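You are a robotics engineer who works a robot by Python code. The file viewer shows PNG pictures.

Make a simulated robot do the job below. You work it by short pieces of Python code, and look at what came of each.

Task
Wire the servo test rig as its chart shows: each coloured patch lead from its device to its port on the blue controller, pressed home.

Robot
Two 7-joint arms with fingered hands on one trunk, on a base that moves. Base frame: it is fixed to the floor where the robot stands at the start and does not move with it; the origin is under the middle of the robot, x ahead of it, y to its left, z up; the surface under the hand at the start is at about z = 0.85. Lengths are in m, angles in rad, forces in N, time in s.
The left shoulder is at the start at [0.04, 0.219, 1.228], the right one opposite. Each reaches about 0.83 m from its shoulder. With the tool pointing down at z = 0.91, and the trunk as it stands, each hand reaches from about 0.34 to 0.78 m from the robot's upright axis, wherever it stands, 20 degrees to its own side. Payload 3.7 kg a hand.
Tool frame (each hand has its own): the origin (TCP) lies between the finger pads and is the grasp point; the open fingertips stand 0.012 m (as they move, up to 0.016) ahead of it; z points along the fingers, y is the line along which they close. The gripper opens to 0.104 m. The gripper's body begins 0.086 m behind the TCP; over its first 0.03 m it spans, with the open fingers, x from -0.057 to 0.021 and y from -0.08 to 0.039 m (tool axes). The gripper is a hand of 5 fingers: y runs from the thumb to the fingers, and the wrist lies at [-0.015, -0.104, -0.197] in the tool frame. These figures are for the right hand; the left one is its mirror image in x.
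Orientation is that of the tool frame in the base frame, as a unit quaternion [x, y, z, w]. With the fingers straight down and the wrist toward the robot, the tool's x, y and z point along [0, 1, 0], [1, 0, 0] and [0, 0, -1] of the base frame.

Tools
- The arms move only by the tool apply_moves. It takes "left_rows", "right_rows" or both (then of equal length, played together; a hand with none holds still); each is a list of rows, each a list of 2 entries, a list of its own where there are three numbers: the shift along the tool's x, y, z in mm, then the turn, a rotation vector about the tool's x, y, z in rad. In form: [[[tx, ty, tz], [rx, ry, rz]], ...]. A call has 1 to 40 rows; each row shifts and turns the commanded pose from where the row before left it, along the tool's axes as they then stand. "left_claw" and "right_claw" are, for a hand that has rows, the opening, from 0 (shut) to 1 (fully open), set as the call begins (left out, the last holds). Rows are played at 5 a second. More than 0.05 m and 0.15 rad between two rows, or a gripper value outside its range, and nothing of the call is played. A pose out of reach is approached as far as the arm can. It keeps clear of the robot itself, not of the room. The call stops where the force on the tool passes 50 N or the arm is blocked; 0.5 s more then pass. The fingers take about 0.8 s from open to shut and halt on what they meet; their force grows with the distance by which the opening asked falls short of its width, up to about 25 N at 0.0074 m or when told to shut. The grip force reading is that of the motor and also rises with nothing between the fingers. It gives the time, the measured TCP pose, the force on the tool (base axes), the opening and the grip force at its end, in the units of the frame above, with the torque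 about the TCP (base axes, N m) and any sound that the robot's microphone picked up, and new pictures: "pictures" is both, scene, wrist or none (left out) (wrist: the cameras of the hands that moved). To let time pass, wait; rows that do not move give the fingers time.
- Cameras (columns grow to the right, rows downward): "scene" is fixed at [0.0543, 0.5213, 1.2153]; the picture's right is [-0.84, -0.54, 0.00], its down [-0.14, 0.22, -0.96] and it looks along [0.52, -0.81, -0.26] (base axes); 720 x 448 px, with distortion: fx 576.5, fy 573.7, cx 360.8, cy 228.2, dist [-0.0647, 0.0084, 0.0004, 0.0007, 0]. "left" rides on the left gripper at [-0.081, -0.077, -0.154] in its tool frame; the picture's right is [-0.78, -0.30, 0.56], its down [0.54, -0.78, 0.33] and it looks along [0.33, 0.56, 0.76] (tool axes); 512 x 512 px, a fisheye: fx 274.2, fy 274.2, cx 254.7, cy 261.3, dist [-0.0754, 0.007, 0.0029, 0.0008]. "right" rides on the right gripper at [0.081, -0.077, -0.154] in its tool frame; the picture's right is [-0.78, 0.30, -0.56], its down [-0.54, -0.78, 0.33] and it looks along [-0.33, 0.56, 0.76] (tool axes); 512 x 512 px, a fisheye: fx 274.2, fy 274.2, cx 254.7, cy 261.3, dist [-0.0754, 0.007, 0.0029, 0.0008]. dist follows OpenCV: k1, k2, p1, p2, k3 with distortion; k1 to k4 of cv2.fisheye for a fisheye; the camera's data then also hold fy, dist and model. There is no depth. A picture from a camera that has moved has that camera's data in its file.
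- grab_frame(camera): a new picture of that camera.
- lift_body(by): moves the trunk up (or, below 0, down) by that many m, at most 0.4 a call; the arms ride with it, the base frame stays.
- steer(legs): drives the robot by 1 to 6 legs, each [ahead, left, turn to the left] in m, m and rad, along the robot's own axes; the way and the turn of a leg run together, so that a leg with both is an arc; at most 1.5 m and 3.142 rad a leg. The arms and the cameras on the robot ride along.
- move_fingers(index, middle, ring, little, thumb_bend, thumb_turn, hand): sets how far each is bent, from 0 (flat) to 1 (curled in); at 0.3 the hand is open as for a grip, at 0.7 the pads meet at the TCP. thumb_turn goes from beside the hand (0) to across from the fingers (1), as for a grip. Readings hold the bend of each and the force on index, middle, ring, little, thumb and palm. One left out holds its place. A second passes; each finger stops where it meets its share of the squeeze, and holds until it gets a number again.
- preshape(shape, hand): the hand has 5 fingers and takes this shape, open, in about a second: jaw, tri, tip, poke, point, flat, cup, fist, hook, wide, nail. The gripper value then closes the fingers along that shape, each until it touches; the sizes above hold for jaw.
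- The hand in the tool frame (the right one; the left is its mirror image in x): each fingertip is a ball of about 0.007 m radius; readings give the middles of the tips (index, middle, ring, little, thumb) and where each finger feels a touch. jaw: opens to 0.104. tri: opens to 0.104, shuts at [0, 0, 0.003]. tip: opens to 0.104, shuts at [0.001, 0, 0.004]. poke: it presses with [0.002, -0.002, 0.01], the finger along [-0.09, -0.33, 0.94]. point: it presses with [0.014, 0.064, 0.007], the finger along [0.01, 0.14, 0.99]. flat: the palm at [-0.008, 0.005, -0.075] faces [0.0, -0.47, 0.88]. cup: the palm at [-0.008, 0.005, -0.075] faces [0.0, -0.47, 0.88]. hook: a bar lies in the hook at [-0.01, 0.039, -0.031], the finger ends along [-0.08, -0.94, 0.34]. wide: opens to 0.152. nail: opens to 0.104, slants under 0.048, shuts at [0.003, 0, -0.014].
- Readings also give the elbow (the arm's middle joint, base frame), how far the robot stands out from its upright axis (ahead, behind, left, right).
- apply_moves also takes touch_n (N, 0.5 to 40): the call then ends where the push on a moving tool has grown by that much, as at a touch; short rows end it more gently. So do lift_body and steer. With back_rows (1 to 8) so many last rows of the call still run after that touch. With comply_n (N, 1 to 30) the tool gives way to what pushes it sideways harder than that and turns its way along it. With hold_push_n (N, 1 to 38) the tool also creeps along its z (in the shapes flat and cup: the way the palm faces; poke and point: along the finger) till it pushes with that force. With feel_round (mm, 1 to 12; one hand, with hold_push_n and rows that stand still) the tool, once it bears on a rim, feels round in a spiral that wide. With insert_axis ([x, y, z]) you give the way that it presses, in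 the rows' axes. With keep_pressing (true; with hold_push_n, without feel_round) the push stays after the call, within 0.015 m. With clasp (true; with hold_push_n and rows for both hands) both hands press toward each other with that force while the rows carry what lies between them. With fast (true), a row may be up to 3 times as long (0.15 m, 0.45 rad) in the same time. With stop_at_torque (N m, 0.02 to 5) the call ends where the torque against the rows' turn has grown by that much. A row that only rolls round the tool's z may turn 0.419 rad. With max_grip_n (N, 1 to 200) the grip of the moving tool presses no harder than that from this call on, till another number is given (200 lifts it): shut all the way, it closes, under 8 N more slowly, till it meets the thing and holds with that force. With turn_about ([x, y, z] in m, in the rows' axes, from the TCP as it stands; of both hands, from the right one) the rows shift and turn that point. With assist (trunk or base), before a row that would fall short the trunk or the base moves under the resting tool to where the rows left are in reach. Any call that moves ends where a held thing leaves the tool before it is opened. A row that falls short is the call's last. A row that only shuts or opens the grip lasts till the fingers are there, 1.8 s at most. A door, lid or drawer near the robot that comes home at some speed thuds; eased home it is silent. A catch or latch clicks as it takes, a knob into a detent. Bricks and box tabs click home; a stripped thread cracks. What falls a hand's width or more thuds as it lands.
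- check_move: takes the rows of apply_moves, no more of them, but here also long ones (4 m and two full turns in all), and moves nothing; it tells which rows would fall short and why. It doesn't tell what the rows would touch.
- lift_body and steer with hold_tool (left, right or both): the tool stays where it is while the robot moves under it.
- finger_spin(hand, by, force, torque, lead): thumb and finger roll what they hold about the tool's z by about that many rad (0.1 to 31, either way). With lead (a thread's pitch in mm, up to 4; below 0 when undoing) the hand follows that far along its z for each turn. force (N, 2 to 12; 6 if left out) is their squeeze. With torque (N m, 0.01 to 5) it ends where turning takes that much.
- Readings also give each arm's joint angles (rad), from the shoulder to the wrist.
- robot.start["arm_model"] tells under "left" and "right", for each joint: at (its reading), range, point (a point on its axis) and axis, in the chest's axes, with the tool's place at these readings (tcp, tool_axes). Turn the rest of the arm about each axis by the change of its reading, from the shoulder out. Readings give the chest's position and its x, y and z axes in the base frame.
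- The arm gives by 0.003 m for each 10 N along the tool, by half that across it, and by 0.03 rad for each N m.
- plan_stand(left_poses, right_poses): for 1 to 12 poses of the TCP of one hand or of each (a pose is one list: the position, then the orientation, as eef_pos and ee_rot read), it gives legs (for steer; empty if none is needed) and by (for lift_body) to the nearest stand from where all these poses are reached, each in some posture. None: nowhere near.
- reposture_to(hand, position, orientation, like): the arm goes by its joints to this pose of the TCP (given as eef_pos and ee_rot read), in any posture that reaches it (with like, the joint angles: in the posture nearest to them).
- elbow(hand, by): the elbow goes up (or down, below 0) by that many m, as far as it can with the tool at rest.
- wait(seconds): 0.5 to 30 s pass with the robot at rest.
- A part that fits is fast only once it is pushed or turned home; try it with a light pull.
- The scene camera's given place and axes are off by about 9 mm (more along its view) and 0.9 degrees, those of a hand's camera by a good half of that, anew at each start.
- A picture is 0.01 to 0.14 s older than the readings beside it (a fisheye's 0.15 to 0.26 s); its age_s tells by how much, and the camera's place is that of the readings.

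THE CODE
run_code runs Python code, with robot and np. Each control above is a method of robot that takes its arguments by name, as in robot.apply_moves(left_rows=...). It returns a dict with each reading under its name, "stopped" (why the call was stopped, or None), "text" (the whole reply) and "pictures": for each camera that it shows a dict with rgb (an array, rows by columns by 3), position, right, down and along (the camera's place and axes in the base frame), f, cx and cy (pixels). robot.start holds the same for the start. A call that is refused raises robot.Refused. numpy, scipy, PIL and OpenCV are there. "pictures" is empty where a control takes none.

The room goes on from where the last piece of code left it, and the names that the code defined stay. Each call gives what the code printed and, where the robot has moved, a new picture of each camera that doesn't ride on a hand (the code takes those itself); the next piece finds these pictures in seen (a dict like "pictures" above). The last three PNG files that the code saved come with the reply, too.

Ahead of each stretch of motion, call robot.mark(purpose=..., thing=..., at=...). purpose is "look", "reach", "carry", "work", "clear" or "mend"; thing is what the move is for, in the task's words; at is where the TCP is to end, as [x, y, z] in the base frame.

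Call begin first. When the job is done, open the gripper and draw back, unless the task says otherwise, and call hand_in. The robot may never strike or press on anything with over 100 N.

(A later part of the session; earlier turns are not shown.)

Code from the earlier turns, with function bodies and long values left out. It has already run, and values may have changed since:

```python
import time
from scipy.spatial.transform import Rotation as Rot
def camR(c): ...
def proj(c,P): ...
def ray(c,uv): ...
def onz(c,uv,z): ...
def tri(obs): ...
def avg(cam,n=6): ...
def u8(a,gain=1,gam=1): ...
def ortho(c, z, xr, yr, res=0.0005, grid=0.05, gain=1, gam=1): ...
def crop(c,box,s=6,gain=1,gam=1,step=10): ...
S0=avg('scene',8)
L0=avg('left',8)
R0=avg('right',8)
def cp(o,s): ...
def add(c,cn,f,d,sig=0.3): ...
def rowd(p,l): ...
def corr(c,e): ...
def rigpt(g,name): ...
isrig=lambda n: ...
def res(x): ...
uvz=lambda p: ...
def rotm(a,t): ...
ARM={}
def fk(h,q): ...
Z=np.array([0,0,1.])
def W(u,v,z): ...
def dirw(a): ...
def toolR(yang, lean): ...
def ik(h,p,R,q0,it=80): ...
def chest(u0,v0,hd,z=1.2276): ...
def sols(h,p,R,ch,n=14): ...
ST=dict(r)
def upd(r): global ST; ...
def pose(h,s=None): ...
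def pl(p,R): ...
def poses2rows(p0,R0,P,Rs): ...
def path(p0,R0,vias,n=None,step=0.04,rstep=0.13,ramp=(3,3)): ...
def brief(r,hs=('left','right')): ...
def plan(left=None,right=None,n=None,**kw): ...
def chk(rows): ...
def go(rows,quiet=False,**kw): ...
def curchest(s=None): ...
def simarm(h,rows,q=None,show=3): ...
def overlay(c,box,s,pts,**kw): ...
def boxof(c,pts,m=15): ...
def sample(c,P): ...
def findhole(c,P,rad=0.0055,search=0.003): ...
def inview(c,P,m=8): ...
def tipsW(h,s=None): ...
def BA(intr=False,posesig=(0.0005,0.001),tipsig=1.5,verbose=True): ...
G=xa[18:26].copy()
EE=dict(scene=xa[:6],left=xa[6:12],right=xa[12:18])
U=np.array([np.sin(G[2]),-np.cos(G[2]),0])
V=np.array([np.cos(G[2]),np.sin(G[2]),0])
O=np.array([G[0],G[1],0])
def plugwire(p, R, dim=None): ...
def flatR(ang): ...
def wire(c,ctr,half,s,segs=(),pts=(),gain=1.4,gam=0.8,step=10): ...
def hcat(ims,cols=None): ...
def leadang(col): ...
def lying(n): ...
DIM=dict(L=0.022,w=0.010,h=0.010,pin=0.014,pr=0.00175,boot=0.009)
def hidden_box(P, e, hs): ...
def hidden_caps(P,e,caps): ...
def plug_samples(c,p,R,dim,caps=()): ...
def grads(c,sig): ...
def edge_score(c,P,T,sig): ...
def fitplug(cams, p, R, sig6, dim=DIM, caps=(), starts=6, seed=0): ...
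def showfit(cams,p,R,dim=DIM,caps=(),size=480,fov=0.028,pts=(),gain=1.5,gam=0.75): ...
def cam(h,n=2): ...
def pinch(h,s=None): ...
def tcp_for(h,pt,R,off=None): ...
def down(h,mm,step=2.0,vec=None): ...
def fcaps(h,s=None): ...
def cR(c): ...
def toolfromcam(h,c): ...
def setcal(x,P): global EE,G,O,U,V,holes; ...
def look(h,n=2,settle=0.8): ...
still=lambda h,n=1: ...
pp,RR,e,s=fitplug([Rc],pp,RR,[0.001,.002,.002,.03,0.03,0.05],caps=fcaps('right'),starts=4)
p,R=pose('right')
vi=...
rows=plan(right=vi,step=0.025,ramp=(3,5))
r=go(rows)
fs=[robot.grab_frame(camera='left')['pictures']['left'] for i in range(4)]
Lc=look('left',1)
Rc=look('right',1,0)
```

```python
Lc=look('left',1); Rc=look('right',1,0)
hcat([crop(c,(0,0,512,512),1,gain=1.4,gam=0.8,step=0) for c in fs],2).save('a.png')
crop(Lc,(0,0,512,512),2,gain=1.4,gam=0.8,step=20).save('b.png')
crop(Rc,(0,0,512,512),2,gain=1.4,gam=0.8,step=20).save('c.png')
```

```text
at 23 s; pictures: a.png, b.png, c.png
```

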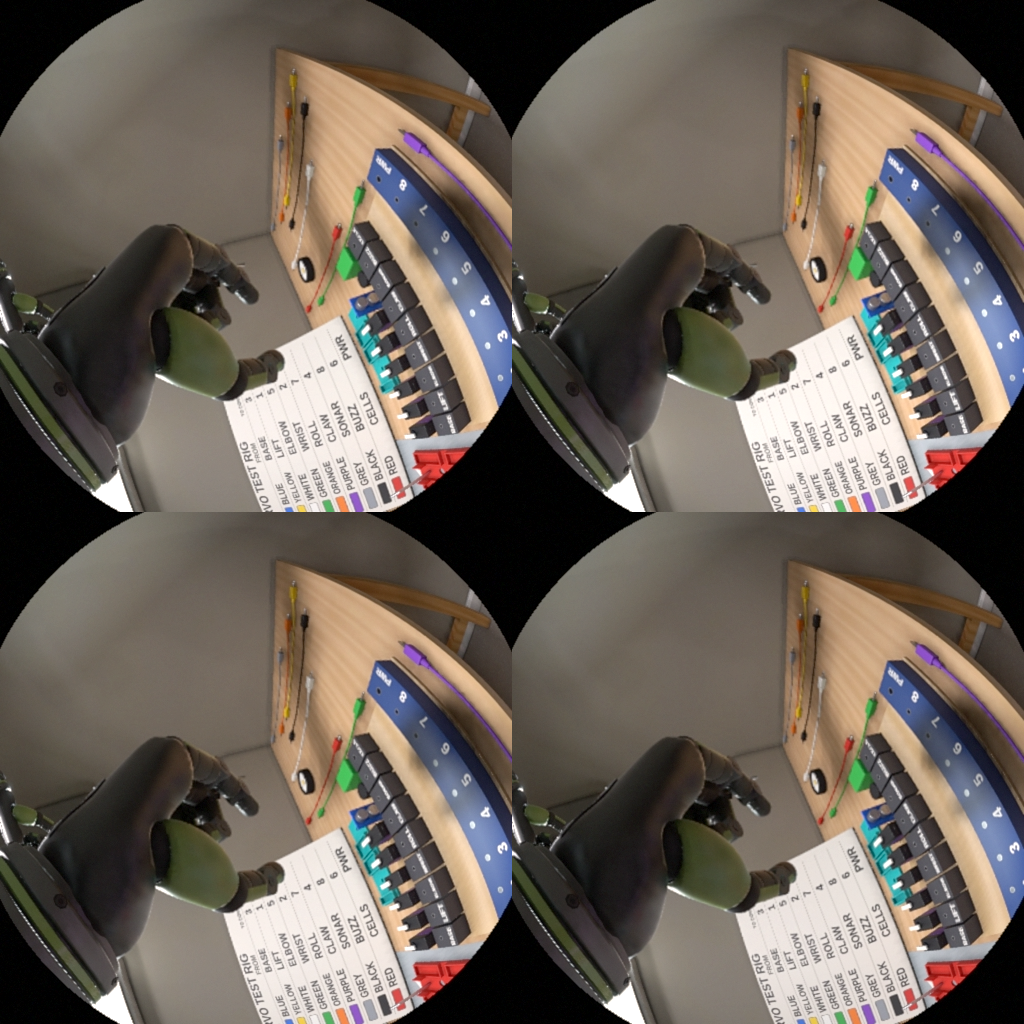

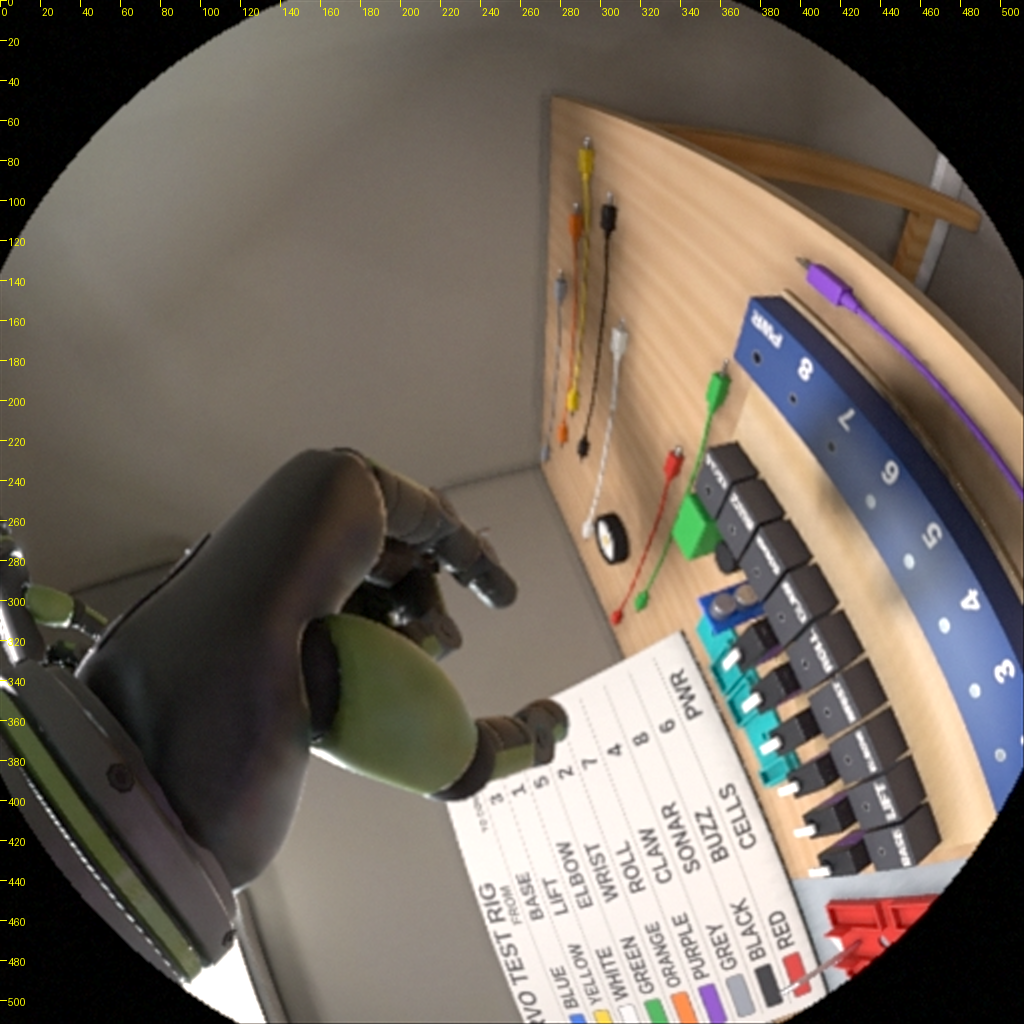

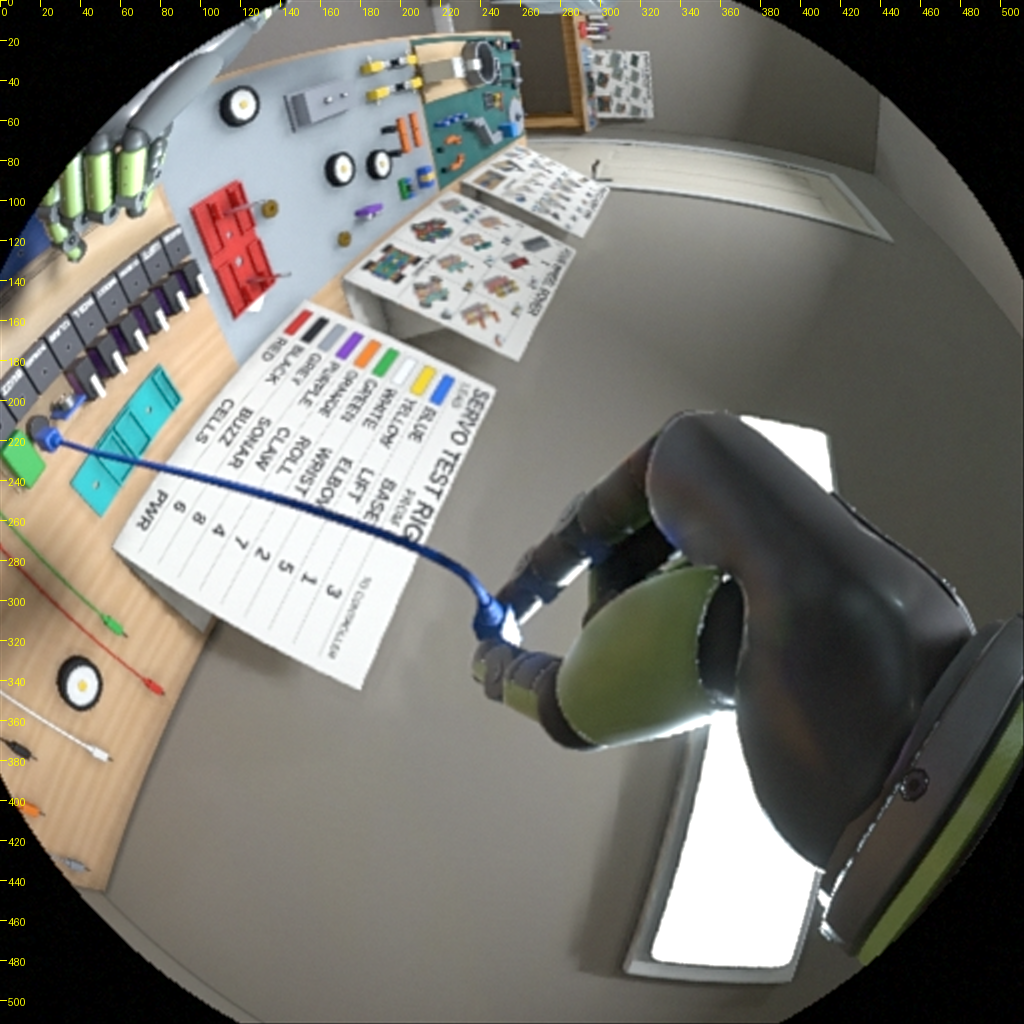

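```python
a=ray(Lc,(243.3,266.2)); best=None
for t in np.arange(0.2,0.4,0.0005):
    tip=Lc['position']+a*t; e=np.linalg.norm(proj(Rc,tip+Z*0.025)-(23.5,218.5))
    if best is None or e<best[0]: best=(e,tip)
print(best[0],uvz(best[1]),uvz(best[1]+Z*.025))
def hangR(yang): y=dirw(yang); return np.stack([np.cross(y,-Z),y,-Z],1)
P2=best[1]+Z*0.025; R2h=hangR(0)
pp2,RR2,e,s=fitplug([Rc,Lc],P2,R2h,[.002,.002,.002,.08,.08,.2],caps=fcaps('left'),starts=6); print(e,uvz(pp2))
hcat(showfit([Rc,Lc],pp2,RR2,caps=fcaps('left'),size=560,fov=0.03)).save('a.png')
# cable shape in the hanging plane
pts=[(240,300),(236,290),(228,283),(215,274),(200,267),(160,252),(120,241),(80,231),(40,222)]
for q in pts:
    rr=ray(Rc,q); t=(uvz(pose('right')[0])[0]-uvz(Rc['position'])[0])/(rr@U); print(uvz(Rc['position']+rr*t))
```

```text
2.279460246477594 [0.1349 0.1027 1.0231] [0.1349 0.1027 1.0481]
[-0.0001  0.0017  0.0016  0.0022 -0.0784  0.1232] [0.1367 0.1026 1.0465]
[0.14   0.1443 1.3037]
[0.14   0.1329 1.3033]
[0.14   0.1268 1.2996]
[0.14   0.1201 1.2933]
[0.14   0.116  1.2851]
[0.14   0.1087 1.2604]
[0.14   0.105  1.2282]
[0.14   0.1016 1.1829]
[0.14   0.0982 1.1082]
at 23 s; pictures: a.png
```

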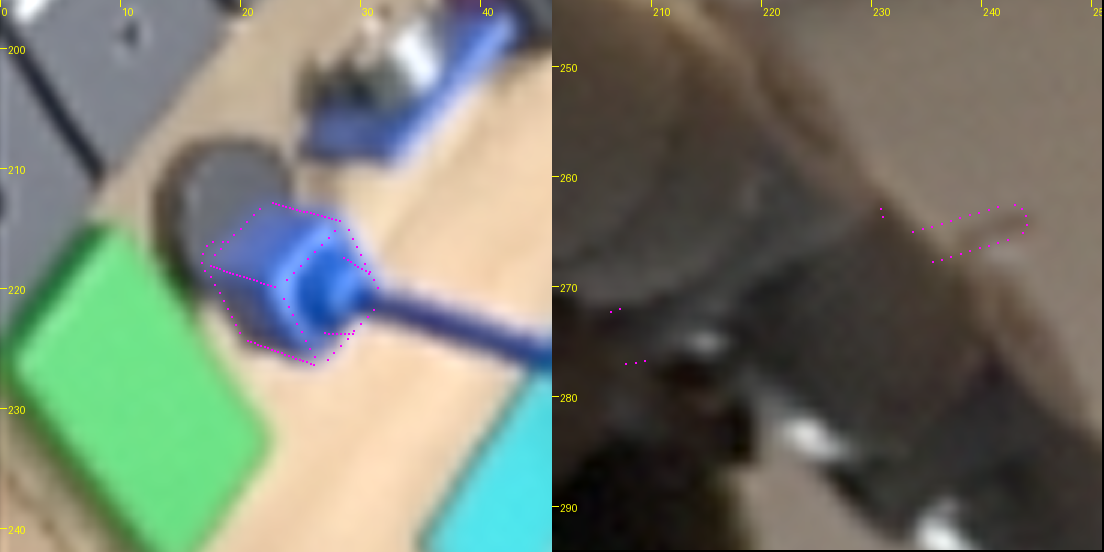

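```python
RL=toolR(0,-55)
tgt=pp2+Z*0.002
robot.mark(purpose='reach',thing='blue patch lead, free plug',at=list(map(float,tcp_for('left',tgt,RL))))
rows=plan(left=[(tcp_for('left',tgt-V*0.05-U*0.02,RL),RL),(tcp_for('left',tgt-V*0.018,RL),RL)],step=0.03); chk(rows)
r=go(rows,left_claw=0.3)
Lc=look('left',2); Rc=look('right',2,0)
pp2,RR2,e,s=fitplug([Rc,Lc],pp2,R2h,[.002,.002,.002,.06,.06,.2],caps=fcaps('left'),starts=6); print(e,uvz(pp2),'pinch',uvz(tipsW('left')[[0,4]].mean(0)))
hcat(showfit([Rc,Lc],pp2,RR2,caps=fcaps('left'),size=600,fov=0.035,pts=tipsW('left')[[0,4]])).save('a.png')
```

```text
{'left_rows': 8} every row is in reach
left fingertips at the last pose, as now bent (base frame): [[0.464, -0.316, 1.05], [0.437, -0.278, 1.086], [0.441, -0.276, 1.104], [0.442, -0.275, 1.117], [0.478, -0.267, 1.05]]
t 24.9 stopped: None
  > right_touch: [[0.0015, 0.0051, 0.0045], -, -, -, [-0.0003, -0.0061, 0.0032]]
  > left joints allow a turn about the tool's z of: [0.524, -0.698]
  left uvz [0.1376 0.0825 1.0527] F [ 1.   0.5 -0.7] T [ 0.01 -0.02  0.01] open 0.0282 grip 0.1 ff [0.1, 0.1, 0.0, 0.0, 0.0, 0.1] 
     q [1.388, -0.307, -1.593, 1.555, 0.45, -0.944, -0.026] elbow [-0.263 -0.092  1.172] tips [-0.0004, 0.0228, 0.0044] [-0.0002, -0.0227, 0.0033]
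[ 0.0023  0.0016  0.0012  0.0215 -0.0656  0.1275] [0.1383 0.1049 1.0452] pinch [0.1363 0.0851 1.0498]
at 25 s; pictures: scene, a.png
```

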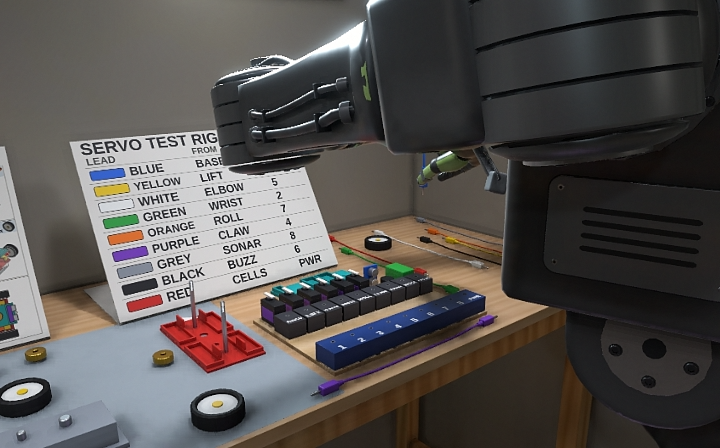

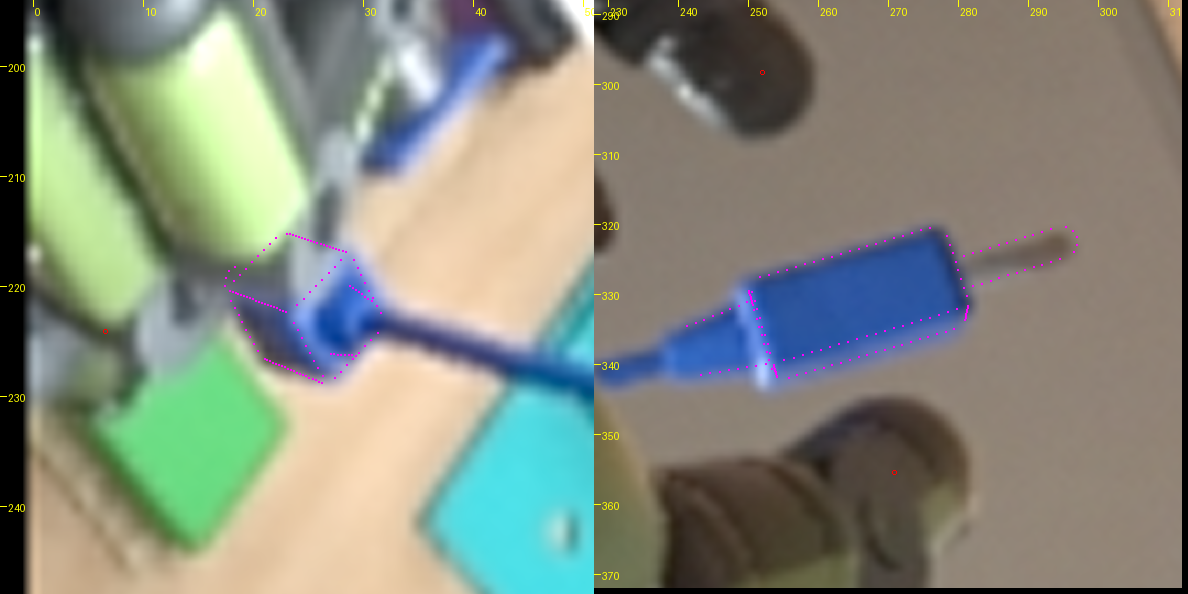

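```python
for k in range(4):
    r=upd(robot.wait(seconds=0.5))
    a=look('left',1,0); b=look('right',1,0)
    q,RRq,e,s=fitplug([a,b],pp2,RR2,[.002,.002,.002,.03,.03,.1],caps=fcaps('left'),starts=2); print(r['time'],uvz(q),proj(a,q),proj(b,q),e[3:])
```

```text
25.5 [0.1381 0.1051 1.0452] [265.8613 331.9325] [ 24.8594 221.8172] [ 0.0093 -0.0059  0.0084]
26.0 [0.1381 0.1051 1.0452] [265.7669 331.7862] [ 24.8823 221.8782] [ 0.0067 -0.0049  0.0163]
26.5 [0.1381 0.1051 1.0452] [265.7581 331.7714] [ 24.8882 221.9075] [ 0.0071 -0.0037  0.0166]
27.1 [0.1381 0.1051 1.0452] [265.829 331.778] [ 24.883  221.8458] [ 0.007  -0.0063  0.0169]
at 27 s; pictures: scene
```

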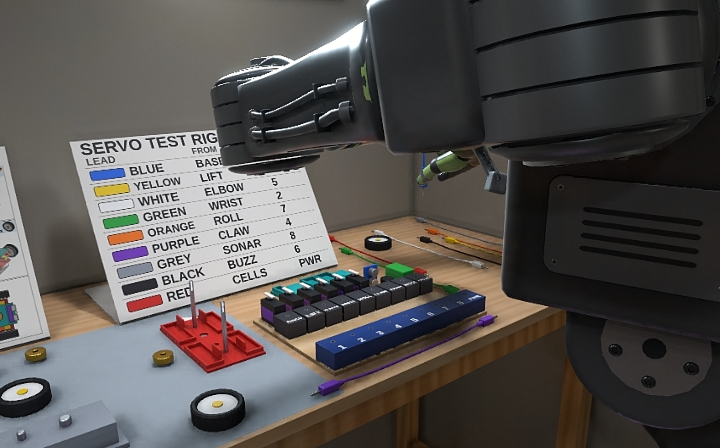

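```python
POFF=np.array([0,-0.0005,0.0036])
tgt=q+Z*0.002
r=go(plan(left=[(tcp_for('left',tgt,RL,POFF),RL)],step=0.01,ramp=(1,1)))
r=go(still('left',4),left_claw=0.0,max_grip_n=200)
Lc=look('left',2); Rc=look('right',2,0); Sc=look('scene',2,0)
pp2,RR2,e,s=fitplug([Rc,Lc],q,R2h,[.002,.002,.002,.08,.08,.15],caps=fcaps('left'),starts=6); print(e,uvz(pp2),'pinch',uvz(tipsW('left')[[0,4]].mean(0)))
p,R=pose('left'); print('in tool',R.T@(pp2-p),R.T@RR2)
hcat(showfit([Rc,Lc,Sc],pp2,RR2,caps=fcaps('left'),size=520,fov=0.03,pts=tipsW('left')[[0,4]])).save('a.png')
```

```text
t 28.1 stopped: None
  > right_touch: [[0.0009, 0.0048, 0.0029], -, -, -, [0.0, -0.0056, 0.0037]]
  > left joints allow a turn about the tool's z of: [0.349, -0.698]
  left uvz [0.139  0.1022 1.0484] F [ 1.1 -0.6 -0.7] T [-0.01  0.04 -0.01] open 0.0282 grip 0.1 ff [0.0, 0.0, 0.1, 0.0, 0.0, 0.1] 
     q [1.391, -0.323, -1.595, 1.47, 0.475, -0.885, -0.066] elbow [-0.258 -0.094  1.173] tips [-0.0004, 0.0228, 0.0044] [-0.0002, -0.0227, 0.0033]
t 30.2 stopped: None
  > left_mean force: [-0.06, 0.1, -0.02]
  > left_touch: [[-0.0022, 0.0041, 0.0037], -, -, -, [0.0, -0.0066, 0.0033]]
  > right_mean force: [-0.06, -0.02, -0.17]
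  > right_touch: [[0.0012, 0.0054, 0.0037], -, -, -, [0.0001, -0.0058, 0.0029]]
  > left joints allow a turn about the tool's z of: [0.349, -0.698]
  left uvz [0.1386 0.1021 1.0482] F [ 0.1 -0.3 -0.4] T [0.03 0.01 0.01] open 0.0032 grip 24.5 ff [25.7, 0.0, 0.1, 0.0, 25.7, 0.1] 
     q [1.391, -0.323, -1.595, 1.471, 0.475, -0.885, -0.066] elbow [-0.254 -0.094  1.175] tips [-0.0005, 0.0066, 0.004] [0.0001, -0.0121, 0.003]
[-0.0019  0.0003  0.0012 -0.1824 -0.1062 -0.2037] [0.1384 0.1032 1.044 ] pinch [0.1363 0.1052 1.0471]
in tool [-0.0039 -0.0007  0.0036] [[ 0.455   0.261  -0.8514]
 [-0.1898  0.9625  0.1936]
 [ 0.87    0.0735  0.4875]]
at 31 s; pictures: scene, a.png
```

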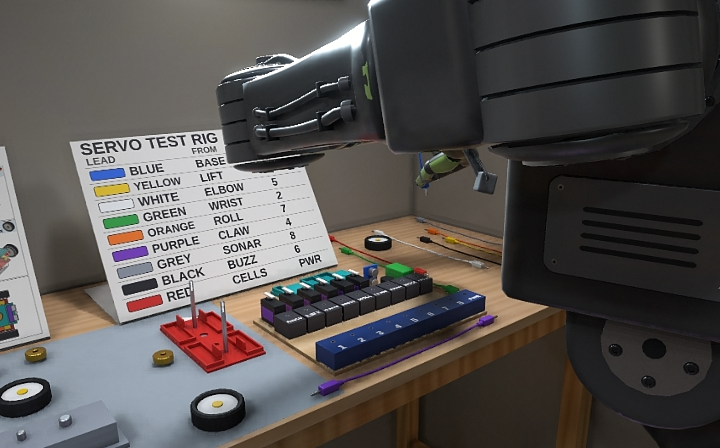

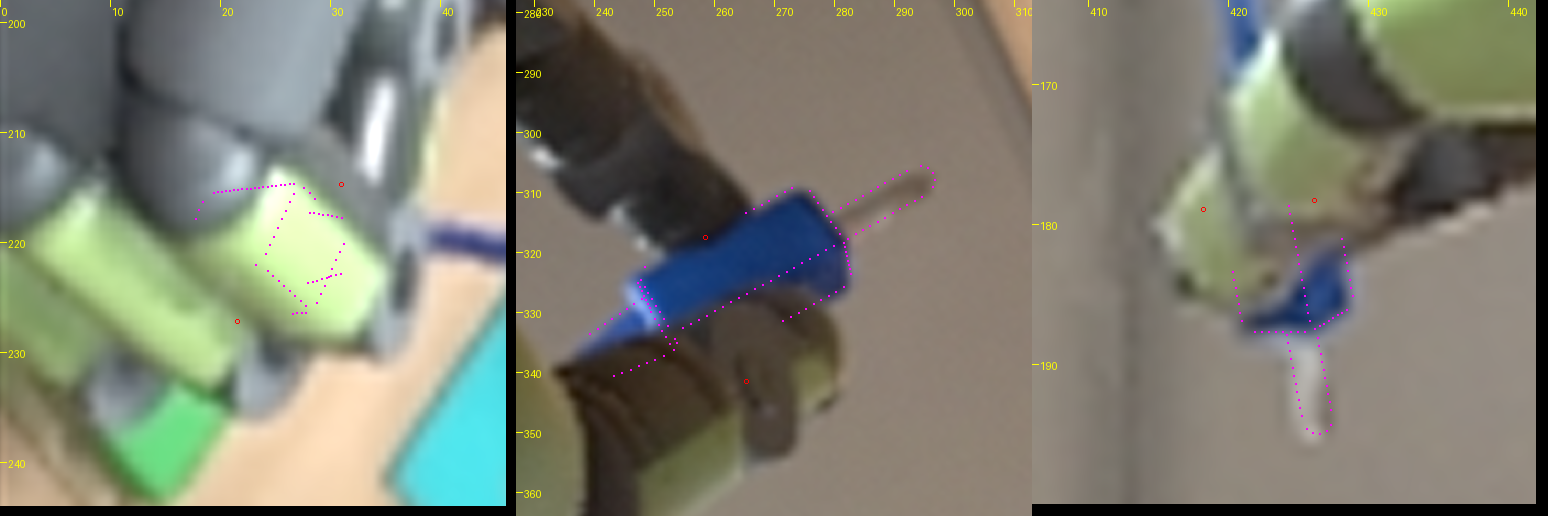

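```python
Sa=corr(S0,EE['scene']);La=corr(L0,EE['left']);Ra=corr(R0,EE['right'])
fs_,fl_,fr_=cp((245,250),6),cp((290,200),7),cp((10,105),7)
for n,a,b,c in [('horn1',(143,268),(120,372),(703,56)),('horn6',(647,128),(687,175),(974,369)),('sonarL',(708,99),(755,160),(1003,408)),('sonarR',(788,85),(850,127),(1062,472)),
   ('batBL',(841,91),(952,52),(1168,572)),('batFR',(1010,114),(1100,172),(1117,718)),('batFL',(950,133),(1008,205),(1056,652)),('servo1FL',(172,343),(118,483),(607,101))]:
    p,e=tri([(Sa,fs_(*a)),(La,fl_(*b)),(Ra,fr_(*c))]); print(n,uvz(p),e)
p,e=tri([(Sa,(192,281)),(La,(508/2,483/2)),(Ra,(227/2,157/2))]); print('axle',uvz(p),e)
p,e=tri([(Sa,(223,301)),(La,(510/2,573/2)),(Ra,(158/2,178/2))]); print('axle',uvz(p),e)
def chain(pts,n=4):
    pts=np.array(pts); return [a+(b-a)*t for a,b in zip(pts[:-1],pts[1:]) for t in np.arange(n)/n]+[pts[-1]]
HS=[];HN=[]
for nm,l in dict(index=[(0,.0095,.004,.0065),(.002,.02,-.015,.008),(.005,.032,-.04,.009),(.01,.028,-.08,.013)],
  thumb=[(0,-.0105,.003,.007),(0,-.022,-.018,.009),(0,-.036,-.048,.012),(0,-.04,-.09,.018)],
  middle=[(-.008,-.003,-.047,.007),(-.009,.010,-.026,.008),(-.01,.033,-.033,.009),(-.01,.028,-.082,.012)],
  ring=[(-.025,-.006,-.054,.007),(-.026,.008,-.034,.008),(-.028,.03,-.04,.009),(-.028,.026,-.082,.012)],
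  little=[(-.036,-.008,-.062,.007),(-.04,.006,-.043,.008),(-.045,.027,-.05,.009),(-.046,.02,-.085,.012)],
  palm=[(0,.005,-.095,.022),(0,-.025,-.115,.022),(-.035,-.025,-.115,.022),(-.035,.005,-.095,.022)],
  wrist=[(-.015,-.055,-.135,.038),(-.015,-.075,-.16,.036),(-.015,-.104,-.197,.055)],
  cam=[(.02,-.085,-.17,.008),(.075,-.085,-.165,.008),(.085,-.084,-.163,.022)]).items():
    c=chain(l); HS+=c; HN+=[nm]*len(c)
HS=np.array(HS); HN=np.array(HN)
def handS(h,p,R):
    a=HS.copy()
    if h=='left': a[:,0]*=-1
    a[:,:3]=p+a[:,:3]@R.T; return a
def armS(h,q,ch=None):
    c,Rc_=ch or curchest(); pts=c+fk(h,q)[2]@Rc_.T
    return np.array(chain([np.r_[pts[1],.07],np.r_[pts[3],.065],np.r_[pts[5],.048]],6))
def toU(S): return np.c_[(S[:,:3]-O)@U,(S[:,:3]-O)@V,S[:,2]]
BOX=dict(table=(-1,.515,-.075,.5,.82,.85),wall=(.525,1,-2,2,0,3),ctrl=(-.146,.146,-.027,.014,.85,.88),dev=(-.144,.144,.082,.122,.85,.88),
  servo=(-.135,.04,.125,.155,.85,.886),horn=(-.131,.035,.137,.163,.85,.893),sonar=(.05,.078,.135,.152,.85,.905),bat=(.115,.142,.125,.168,.85,.892),wheel=(.226,.282,.32,.377,.85,.87),axle=(-.23,-.17,.08,.2,.85,.935))
for k in range(6): BOX['chart%d'%k]=(-.31,.113,.305+k*.024,.46,.85,.85+(k+1)*.044)
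def envclear(S,N):
    P=toU(S); out=[]
    for k,b in BOX.items():
        b=np.array(b).reshape(3,2); d=np.linalg.norm(np.maximum(0,np.maximum(b[:,0]-P,P-b[:,1])),axis=1)-S[:,3]; i=d.argmin(); out.append((round(float(d[i]),3),k,str(N[i])))
    return sorted(out)
def sweep(rows,show=4,nenv=2):
    c,Rc_=curchest(); st={h:[*pose(h),np.array(ST[h+'_joint angles'])] for h in('left','right')}; n=len(list(rows.values())[0]); worst={}
    for i in range(n):
        S={};oks=True
        for h in st:
            p,R,q=st[h]
            if h+'_rows' in rows:
                t,rv=rows[h+'_rows'][i]; p=p+R@np.array(t)/1000; R=R@Rot.from_rotvec(rv).as_matrix(); q,ok=ik(h,Rc_.T@(p-c),Rc_.T@R,q); oks&=ok; st[h]=[p,R,q]
            a=armS(h,q); S[h]=np.vstack([handS(h,p,R),a]); N=np.r_[HN,['arm']*len(a)]
            if h+'_rows' in rows:
                for d,k,nn in envclear(S[h],N):
                    if d<worst.get((h,k),(9,))[0]: worst[(h,k)]=(d,nn,i)
        D=np.linalg.norm(S['left'][:,None,:3]-S['right'][None,:,:3],axis=2)-S['left'][:,None,3]-S['right'][None,:,3]; a,b=np.unravel_index(D.argmin(),D.shape)
        if D.min()<worst.get(('L','R'),(9,))[0]: worst[('L','R')]=(round(float(D.min()),3),str(N[a])+'/'+str(N[b]),i)
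        if show and(i%show==0 or i==n-1) or not oks:
            print(i,oks,'sep %.3f'%np.linalg.norm(st['left'][0]-st['right'][0]),'LR %.3f'%D.min(),*[np.round(st[k[:-5]][2],1) for k in rows])
    print(sorted([(v[0],k,v[1:]) for k,v in worst.items() if v[0]<0.04]))
    return st
HELD={}
p,R=pose('left'); HELD['left']=(R.T@(pp2-p),R.T@RR2)
HELD['right']=(np.array([0.0025,-0.0005,0.0039]),Rot.from_matrix([[-0.7193,0.0766,-0.6905],[-0.0286,-0.9963,-0.0807],[-0.6941,-0.0383,0.7188]]).as_matrix())
def tipoff(h,dim=None):
    d=dim or CD; return HELD[h][0]+HELD[h][1][:,2]*(d['L']/2+d['pin'])
CD=DIM
def upright(h,Rn):
    a=Rn@HELD[h][1][:,2]; v=np.cross(a,-Z); return Rot.from_rotvec(v/np.linalg.norm(v)*np.arccos(np.clip(a@-Z,-1,1))).as_matrix()@Rn
def tipat(h,pt,Rn):
    R=upright(h,Rn); return pt-R@tipoff(h),R
H=lambda n:rigpt(G,n)
RRn=toolR(85,-45); RLn=toolR(0,-55)
rows=plan(right=[(W(.09,.18,1.20),toolR(150,15)),(W(-.04,.14,1.05),toolR(108,-28)),tipat('right',H('D1')+Z*0.015,RRn)],
          left=[(W(.05,.06,1.03),RLn),(W(-.07,-.01,.99),RLn),tipat('left',W(-.12,-.035,.915),RLn)],step=0.03,rstep=0.11)
chk(rows); sweep(rows);
```

```text
horn1 [-0.1286  0.1573  0.8964] [array([-0.2, -0.1]), array([0.1, 0.5]), array([ 0.3, -0.1])]
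horn6 [0.032  0.1576 0.8964] [array([0.1, 0. ]), array([-0.1,  0.5]), array([ 0.4, -0.1])]
sonarL [0.0503 0.1527 0.9016] [array([0.3, 0.2]), array([-0.1,  0.4]), array([ 0.5, -0.4])]
sonarR [0.0778 0.1526 0.9008] [array([-0.5, -0.4]), array([0.1, 0.5]), array([0.2, 0.2])]
batBL [0.115  0.1706 0.8854] [array([-0.1, -0. ]), array([0.1, 0.7]), array([ 0.5, -0.2])]
batFR [0.1417 0.1266 0.8838] [array([0.1, 0.1]), array([-0. ,  0.5]), array([ 0.4, -0.3])]
batFL [0.1153 0.1259 0.8839] [array([-0.7,  0.3]), array([1.1, 0.5]), array([ 0.2, -0.7])]
servo1FL [-0.1371  0.1292  0.8865] [array([0.2, 0.7]), array([0.6, 1.4]), array([ 1.2, -1.3])]
axle [-0.2242  0.2074  0.9254] [array([0.4, 0.7]), array([ 0.2, -0.6]), array([-0.3, -0.3])]
axle [-0.2253  0.1103  0.9268] [array([-1. , -0.3]), array([ 1.4, -0.1]), array([-0.3, -0.5])]
{'left_rows': 25, 'right_rows': 25} right hand would fall short: row 22, 23, 24, 25 (row 22: joint 1, 7 at its end (1 is at the shoulder); short by 0.005 m and 0.017 rad; another posture of the arm reaches the last pose; with assist the robot looks for a place from which the rows are in reach)
left fingertips at the last pose, as now bent (base frame): [[0.428, -0.021, 0.94], [0.381, -0.005, 0.98], [0.383, -0.007, 0.999], [0.385, -0.008, 1.011], [0.431, -0.002, 0.941]]
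right fingertips at the last pose, as now bent (base frame): [[0.579, -0.049, 0.918], [0.547, -0.091, 0.955], [0.54, -0.105, 0.949], [0.534, -0.115, 0.944], [0.56, -0.043, 0.916]]
0 True sep 0.265 LR 0.129 [ 1.4 -0.3 -1.6  1.5  0.5 -0.9 -0.1] [ 0.2  2.5 -0.2  1.9  0.1  0.6  1.2]
4 True sep 0.235 LR 0.134 [ 1.4 -0.2 -1.6  1.7  0.4 -0.9 -0. ] [-0.   2.5 -0.1  1.8 -0.2  0.6  1.7]
8 True sep 0.209 LR 0.150 [ 1.3 -0.  -1.6  1.9  0.4 -1.   0. ] [-0.2  2.5  0.1  1.8 -0.4  0.6  2.4]
12 True sep 0.191 LR 0.141 [ 1.3  0.2 -1.7  2.1  0.3 -1.   0.1] [-0.4  2.5  0.2  1.8 -0.4  0.5  2.8]
15 False sep 0.174 LR 0.133 [ 1.2  0.3 -1.7  2.2  0.2 -1.   0.1] [-0.5  2.5  0.2  1.9 -0.3  0.2  3. ]
16 False sep 0.168 LR 0.129 [ 1.2  0.3 -1.7  2.2  0.2 -1.   0.1] [-0.6  2.5  0.2  2.  -0.2  0.1  3. ]
17 False sep 0.162 LR 0.124 [ 1.2  0.4 -1.7  2.3  0.2 -1.   0. ] [-0.6  2.5  0.2  2.  -0.1 -0.   3. ]
20 True sep 0.148 LR 0.097 [ 1.2  0.4 -1.8  2.3  0.1 -1.  -0. ] [-1.   2.5  0.5  2.1 -0.  -0.6  3. ]
21 False sep 0.147 LR 0.077 [ 1.2  0.5 -1.8  2.3  0.  -1.  -0. ] [-1.1  2.5  0.5  2.2  0.  -0.7  3. ]
22 False sep 0.146 LR 0.060 [ 1.2  0.5 -1.9  2.4 -0.  -1.1 -0. ] [-1.1  2.5  0.6  2.2  0.1 -0.8  3. ]
23 False sep 0.146 LR 0.050 [ 1.2  0.5 -1.9  2.4 -0.  -1.1 -0.1] [-1.1  2.5  0.6  2.2  0.1 -0.8  3. ]
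24 False sep 0.147 LR 0.044 [ 1.2  0.5 -1.9  2.4 -0.1 -1.1 -0.1] [-1.1  2.5  0.6  2.2  0.2 -0.8  3. ]
[(0.025, ('right', 'horn'), ('index', 24)), (0.027, ('right', 'servo'), ('index', 24)), (0.031, ('right', 'dev'), ('thumb', 24)), (0.036, ('right', 'axle'), ('thumb', 24))]
at 31 s; pictures: scene
```

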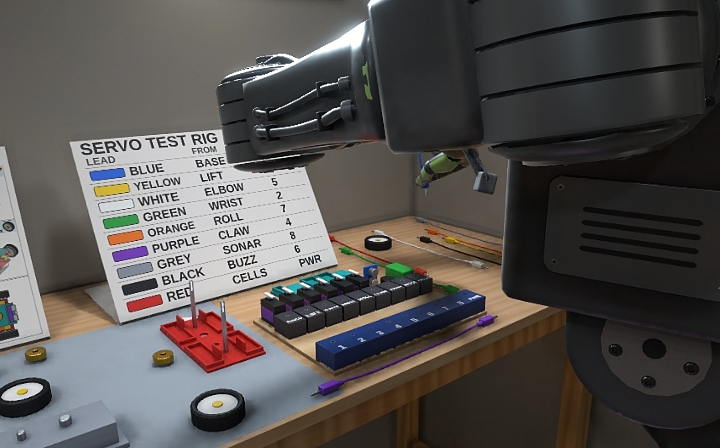

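```python
def selfmotion(h,p,R,q,sgn,n=60,d=0.08):
    c,Rc_=curchest(); out=[]; prev=None; q=np.array(q,float)
    for i in range(n):
        pp,RR,pts,axs=fk(h,q); J=np.vstack([np.cross(axs,pp-pts).T,0.3*axs.T]); nv=np.linalg.svd(J)[2][-1]
        if prev is None:
            dz=(fk(h,q+nv*1e-3)[2][3]-pts[3])[2]; nv*=np.sign(dz)*sgn
        elif nv@prev<0: nv=-nv
        prev=nv; q2=q+nv*d
        if (q2<ARM[h]['rng'][:,0]).any() or (q2>ARM[h]['rng'][:,1]).any(): break
        q,ok=ik(h,Rc_.T@(p-c),Rc_.T@R,q2)
        if not ok: break
        out.append((q.copy(),uvz(c+Rc_@fk(h,q)[2][3])))
    return out
p,R=pose('right'); sm=selfmotion('right',p,R,ST['right_joint angles'],-1,n=70)
for q,e in sm[::6]:
    qq=q.copy(); c,Rc_=curchest(); p,R=pose('right'); ok_all=True; mx=0
    for t,rv in rows['right_rows']:
        p=p+R@np.array(t)/1000; R=R@Rot.from_rotvec(rv).as_matrix(); qq,ok=ik('right',Rc_.T@(p-c),Rc_.T@R,qq); ok_all&=ok; ee=uvz(c+Rc_@fk('right',qq)[2][3]); mx=max(mx,ee[0])
    print(np.round(q,2),np.round(e,2),'->',ok_all,np.round(qq,2),np.round(ee,2),round(mx,3))
```

```text
[ 0.2   2.52 -0.2   1.86  0.11  0.63  1.14] [ 0.32 -0.26  1.48] -> False [-1.12  2.54  0.57  2.17  0.16 -0.78  2.97] [0.23 0.01 1.33] 0.316
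[ 0.22  2.37 -0.09  1.86 -0.23  0.64  1.42] [ 0.35 -0.25  1.45] -> False [-1.12  2.54  0.57  2.17  0.16 -0.78  2.97] [0.23 0.01 1.33] 0.35
[ 0.23  2.2   0.05  1.86 -0.56  0.71  1.69] [ 0.38 -0.23  1.42] -> False [-1.12  2.54  0.57  2.17  0.16 -0.78  2.97] [0.23 0.01 1.33] 0.38
[ 0.18  2.02  0.25  1.86 -0.85  0.84  1.91] [ 0.4  -0.2   1.37] -> False [-1.12  2.54  0.57  2.17  0.16 -0.78  2.97] [0.23 0.01 1.33] 0.403
[-0.    1.87  0.55  1.86 -1.05  0.99  2.04] [ 0.41 -0.18  1.33] -> False [-1.12  2.54  0.57  2.17  0.16 -0.78  2.97] [0.23 0.01 1.33] 0.413
[-0.27  1.79  0.9   1.86 -1.15  1.09  2.09] [ 0.42 -0.16  1.31] -> False [-1.12  2.54  0.57  2.17  0.16 -0.78  2.97] [0.23 0.01 1.33] 0.414
[-0.58  1.76  1.26  1.86 -1.22  1.15  2.13] [ 0.41 -0.15  1.29] -> False [-1.12  2.54  0.57  2.17  0.16 -0.78  2.97] [0.23 0.01 1.33] 0.413
[-0.89  1.75  1.61  1.86 -1.27  1.21  2.15] [ 0.41 -0.14  1.28] -> False [-1.12  2.54  0.57  2.17  0.16 -0.78  2.97] [0.23 0.01 1.33] 0.41
at 31 s; pictures: none, as the robot has not moved
```

```python
def simq(h,P,Rs,q):
    c,Rc_=curchest(); Q=[]; ok_all=True
    for p,R in zip(P,Rs):
        q,ok=ik(h,Rc_.T@(p-c),Rc_.T@R,q,12); ok_all&=ok; Q.append(q)
        if not ok: break
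    return np.array(Q),ok_all
def margin(h,Q): return np.minimum(Q-ARM[h]['rng'][:,0],ARM[h]['rng'][:,1]-Q).min(0)
pT,RT=tipat('right',H('D1')+Z*0.015,RRn); c,Rc_=curchest()
qT,ok=ik('right',Rc_.T@(pT-c),Rc_.T@RT,[0.72,0.56,-1.1,1.75,0.14,-0.94,1.97]); print(qT,ok)
q0=np.array(ST['right_joint angles'])
for sg in(-1,1):
    for q,e in selfmotion('right',pT,RT,qT,sg,n=30)[::5]: print(sg,np.round(q,2),np.round(e,2))
for t in np.linspace(0,1,9):
    p,R,_,_=fk('right',q0+(qT-q0)*t); p=c+Rc_@p; R=Rc_@R; print(round(t,2),np.round(uvz(p),3),'pin',np.round(np.array([U,V,Z])@R@HELD['right'][1][:,2],2),'y',np.round(np.array([U,V,Z])@R[:,1],2))
rs=np.random.RandomState(1); res=[]; t0=time.time()
while time.time()-t0<40:
    v1=(rs.uniform(.08,.24),rs.uniform(.13,.26),rs.uniform(1.0,1.18),rs.uniform(130,190),rs.uniform(0,50))
    v2=(rs.uniform(-.08,.15),rs.uniform(.1,.2),rs.uniform(.97,1.05),rs.uniform(90,150),rs.uniform(-45,20))
    P,Rs=path(*pose('right'),[(W(*v[:3]),toolR(*v[3:])) for v in(v1,v2)]+[(pT,RT)],step=0.03,rstep=0.11)
    Q,ok=simq('right',P,Rs,q0)
    if ok: res.append((round(margin('right',Q[3:]).min(),2),len(P),np.round(v1,2),np.round(v2,2),np.round(Q[-1],2)))
res.sort(key=lambda a:-min(a[0],0.3)*30+a[1]); print(len(res))
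for a in res[:10]: print(a)
```

```text
[ 0.6032  0.8063 -1.1004  2.0936  0.0653 -0.9519  1.9823] True
-1 [ 0.56  0.79 -1.05  2.09  0.07 -0.95  1.94] [ 0.3  -0.09  1.03]
-1 [ 0.37  0.69 -0.81  2.09  0.11 -0.97  1.71] [ 0.28 -0.12  1.  ]
-1 [ 0.22  0.53 -0.59  2.09  0.14 -1.    1.46] [ 0.26 -0.16  0.96]
-1 [ 0.11  0.35 -0.4   2.09  0.17 -1.03  1.19] [ 0.21 -0.2   0.93]
-1 [ 0.04  0.13 -0.23  2.09  0.18 -1.08  0.91] [ 0.16 -0.24  0.91]
-1 [ 0.   -0.1  -0.07  2.09  0.18 -1.12  0.64] [ 0.09 -0.27  0.91]
1 [ 0.64  0.82 -1.15  2.09  0.06 -0.95  2.02] [ 0.3  -0.08  1.05]
1 [ 0.86  0.86 -1.41  2.09  0.02 -0.94  2.22] [ 0.3  -0.05  1.09]
1 [ 1.09  0.87 -1.68  2.09 -0.01 -0.94  2.42] [ 0.3  -0.03  1.12]
1 [ 1.31  0.83 -1.95  2.09 -0.05 -0.95  2.62] [ 0.28 -0.01  1.16]
1 [ 1.51  0.75 -2.2   2.09 -0.09 -0.96  2.83] [0.26 0.01 1.2 ]
0.0 [0.138 0.159 1.312] pin [0.08 1.   0.01] y [-1. -0. -0.]
0.12 [0.181 0.187 1.274] pin [ 0.29  0.95 -0.08] y [-0.94  0.22  0.27]
0.25 [0.204 0.208 1.217] pin [ 0.42  0.87 -0.25] y [-0.78  0.42  0.47]
0.38 [0.203 0.222 1.15 ] pin [ 0.47  0.76 -0.46] y [-0.56  0.59  0.58]
0.5 [0.174 0.226 1.08 ] pin [ 0.43  0.62 -0.66] y [-0.34  0.73  0.59]
0.62 [0.12  0.218 1.016] pin [ 0.34  0.46 -0.82] y [-0.15  0.84  0.52]
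0.75 [0.047 0.196 0.966] pin [ 0.22  0.3  -0.93] y [-0.01  0.92  0.39]
0.88 [-0.038  0.16   0.934] pin [ 0.1   0.14 -0.98] y [0.06 0.97 0.23]
1.0 [-0.124  0.108  0.921] pin [ 0. -0. -1.] y [0.09 0.99 0.08]
1
(np.float64(0.06), 34, array([  0.12,   0.21,   1.07, 167.68,  15.03]), array([  0.11,   0.11,   0.97,  92.96, -35.22]), array([ 0.22,  0.53, -0.58,  2.09,  0.14, -1.  ,  1.46]))
at 31 s; pictures: none, as the robot has not moved
```

```python
def jvias(h,q0,q1,ts):
    c,Rc_=curchest(); out=[]
    for t in ts:
        p,R,_,_=fk(h,np.array(q0)+(np.array(q1)-q0)*t); out.append((c+Rc_@p,Rc_@R))
    return out
for q1 in (qT,[0.37,0.69,-0.81,2.09,0.11,-0.97,1.71],[1.09,0.87,-1.68,2.09,-0.01,-0.94,2.42]):
    vr=jvias('right',q0,q1,[.15,.3,.45,.6,.75]); vr=[(p+Z*dz,R) for (p,R),dz in zip(vr,[0,0,0,.005,.015])]
    rows=plan(right=vr+[(W(-.06,.15,.955),RT),(pT,RT)],left=[(W(.10,.07,1.02),RLn),(W(.02,.01,.99),RLn),(W(-.08,-.025,.965),RLn),tipat('left',W(-.12,-.035,.915),RLn)],step=0.03,rstep=0.11)
    chk(rows); sweep(rows,show=5);
```

```text
{'left_rows': 28, 'right_rows': 28} every row is in reach
left fingertips at the last pose, as now bent (base frame): [[0.428, -0.021, 0.94], [0.381, -0.005, 0.98], [0.383, -0.007, 0.999], [0.385, -0.008, 1.011], [0.431, -0.002, 0.941]]
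right fingertips at the last pose, as now bent (base frame): [[0.579, -0.048, 0.918], [0.547, -0.09, 0.956], [0.54, -0.105, 0.949], [0.534, -0.115, 0.944], [0.56, -0.042, 0.916]]
0 True sep 0.268 LR 0.128 [ 1.4 -0.3 -1.6  1.5  0.5 -0.9 -0.1] [ 0.2  2.5 -0.2  1.9  0.2  0.6  1.1]
5 True sep 0.282 LR 0.128 [ 1.3 -0.2 -1.6  1.7  0.3 -0.9  0. ] [ 0.2  2.3 -0.4  1.9  0.3  0.4  1.1]
10 True sep 0.286 LR 0.137 [ 1.3 -0.  -1.7  1.9  0.2 -1.   0.1] [ 0.3  1.9 -0.5  2.   0.4  0.   1.2]
15 True sep 0.265 LR 0.128 [ 1.2  0.2 -1.7  2.1  0.1 -1.   0.1] [ 0.7  1.5 -1.   2.   0.1 -0.3  1.7]
20 True sep 0.217 LR 0.113 [ 1.2  0.4 -1.8  2.3  0.1 -1.   0.1] [ 0.7  1.2 -1.   2.1  0.2 -0.6  1.8]
25 True sep 0.156 LR 0.060 [ 1.2  0.5 -1.9  2.4 -0.  -1.1  0. ] [ 0.6  0.9 -1.1  2.1  0.1 -0.9  2. ]
27 True sep 0.147 LR 0.044 [ 1.2  0.5 -1.9  2.4 -0.1 -1.1 -0. ] [ 0.6  0.8 -1.1  2.1  0.1 -1.   2. ]
[(0.025, ('right', 'horn'), ('index', 27)), (0.025, ('right', 'wall'), ('arm', 12)), (0.027, ('right', 'servo'), ('index', 27)), (0.031, ('right', 'dev'), ('thumb', 27)), (0.036, ('right', 'axle'), ('thumb', 27))]
{'left_rows': 27, 'right_rows': 27} every row is in reach
left fingertips at the last pose, as now bent (base frame): [[0.429, -0.021, 0.94], [0.381, -0.005, 0.98], [0.383, -0.007, 0.999], [0.385, -0.008, 1.011], [0.431, -0.002, 0.941]]
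right fingertips at the last pose, as now bent (base frame): [[0.579, -0.048, 0.918], [0.547, -0.09, 0.955], [0.54, -0.105, 0.949], [0.534, -0.115, 0.944], [0.56, -0.042, 0.916]]
0 True sep 0.268 LR 0.128 [ 1.4 -0.3 -1.6  1.5  0.5 -0.9 -0.1] [ 0.2  2.5 -0.2  1.9  0.2  0.6  1.1]
5 True sep 0.276 LR 0.128 [ 1.3 -0.2 -1.6  1.7  0.3 -0.9  0. ] [ 0.2  2.2 -0.3  1.9  0.3  0.3  1.1]
10 True sep 0.274 LR 0.133 [ 1.3 -0.  -1.7  1.9  0.2 -1.   0.1] [ 0.3  1.8 -0.5  2.   0.4 -0.   1.1]
15 True sep 0.249 LR 0.099 [ 1.2  0.2 -1.7  2.2  0.1 -1.   0.1] [ 0.5  1.4 -0.8  2.   0.1 -0.4  1.6]
20 True sep 0.205 LR 0.113 [ 1.2  0.4 -1.8  2.3  0.  -1.   0.1] [ 0.5  1.1 -0.8  2.1  0.3 -0.7  1.7]
25 True sep 0.150 LR 0.050 [ 1.2  0.5 -1.9  2.4 -0.1 -1.1 -0. ] [ 0.5  0.8 -0.9  2.1  0.1 -1.   1.8]
26 True sep 0.147 LR 0.044 [ 1.2  0.5 -1.9  2.4 -0.1 -1.1 -0. ] [ 0.5  0.7 -0.9  2.1  0.1 -1.   1.8]
[(0.025, ('right', 'horn'), ('index', 26)), (0.027, ('right', 'servo'), ('index', 26)), (0.027, ('right', 'wall'), ('arm', 11)), (0.031, ('right', 'dev'), ('thumb', 26)), (0.036, ('right', 'axle'), ('thumb', 26))]
{'left_rows': 30, 'right_rows': 30} every row is in reach
left fingertips at the last pose, as now bent (base frame): [[0.429, -0.021, 0.94], [0.381, -0.005, 0.981], [0.383, -0.007, 0.999], [0.385, -0.008, 1.012], [0.431, -0.002, 0.941]]
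right fingertips at the last pose, as now bent (base frame): [[0.579, -0.048, 0.918], [0.547, -0.09, 0.956], [0.54, -0.105, 0.949], [0.534, -0.115, 0.944], [0.56, -0.042, 0.916]]
0 True sep 0.269 LR 0.128 [ 1.4 -0.3 -1.6  1.5  0.5 -0.9 -0.1] [ 0.2  2.5 -0.2  1.9  0.2  0.6  1.1]
5 True sep 0.292 LR 0.127 [ 1.3 -0.2 -1.6  1.7  0.4 -0.9  0. ] [ 0.3  2.4 -0.4  1.9  0.3  0.4  1.2]
10 True sep 0.305 LR 0.134 [ 1.3 -0.1 -1.7  1.9  0.3 -1.   0.1] [ 0.4  2.1 -0.7  1.9  0.4  0.2  1.2]
15 True sep 0.287 LR 0.164 [ 1.2  0.1 -1.7  2.1  0.2 -1.   0.1] [ 1.   1.7 -1.3  2.   0.3 -0.2  1.5]
20 True sep 0.242 LR 0.132 [ 1.2  0.3 -1.8  2.2  0.1 -1.   0.1] [ 1.   1.4 -1.4  2.   0.  -0.5  2.1]
25 True sep 0.180 LR 0.100 [ 1.2  0.5 -1.9  2.3 -0.  -1.   0. ] [ 1.   1.1 -1.5  2.1  0.2 -0.8  2.2]
29 True sep 0.147 LR 0.044 [ 1.2  0.5 -1.9  2.4 -0.1 -1.1 -0. ] [ 0.9  0.9 -1.5  2.1  0.  -0.9  2.3]
[(0.021, ('right', 'wall'), ('arm', 14)), (0.025, ('right', 'horn'), ('index', 29)), (0.027, ('right', 'servo'), ('index', 29)), (0.031, ('right', 'dev'), ('thumb', 29)), (0.036, ('right', 'axle'), ('thumb', 29))]
at 31 s; pictures: scene
```

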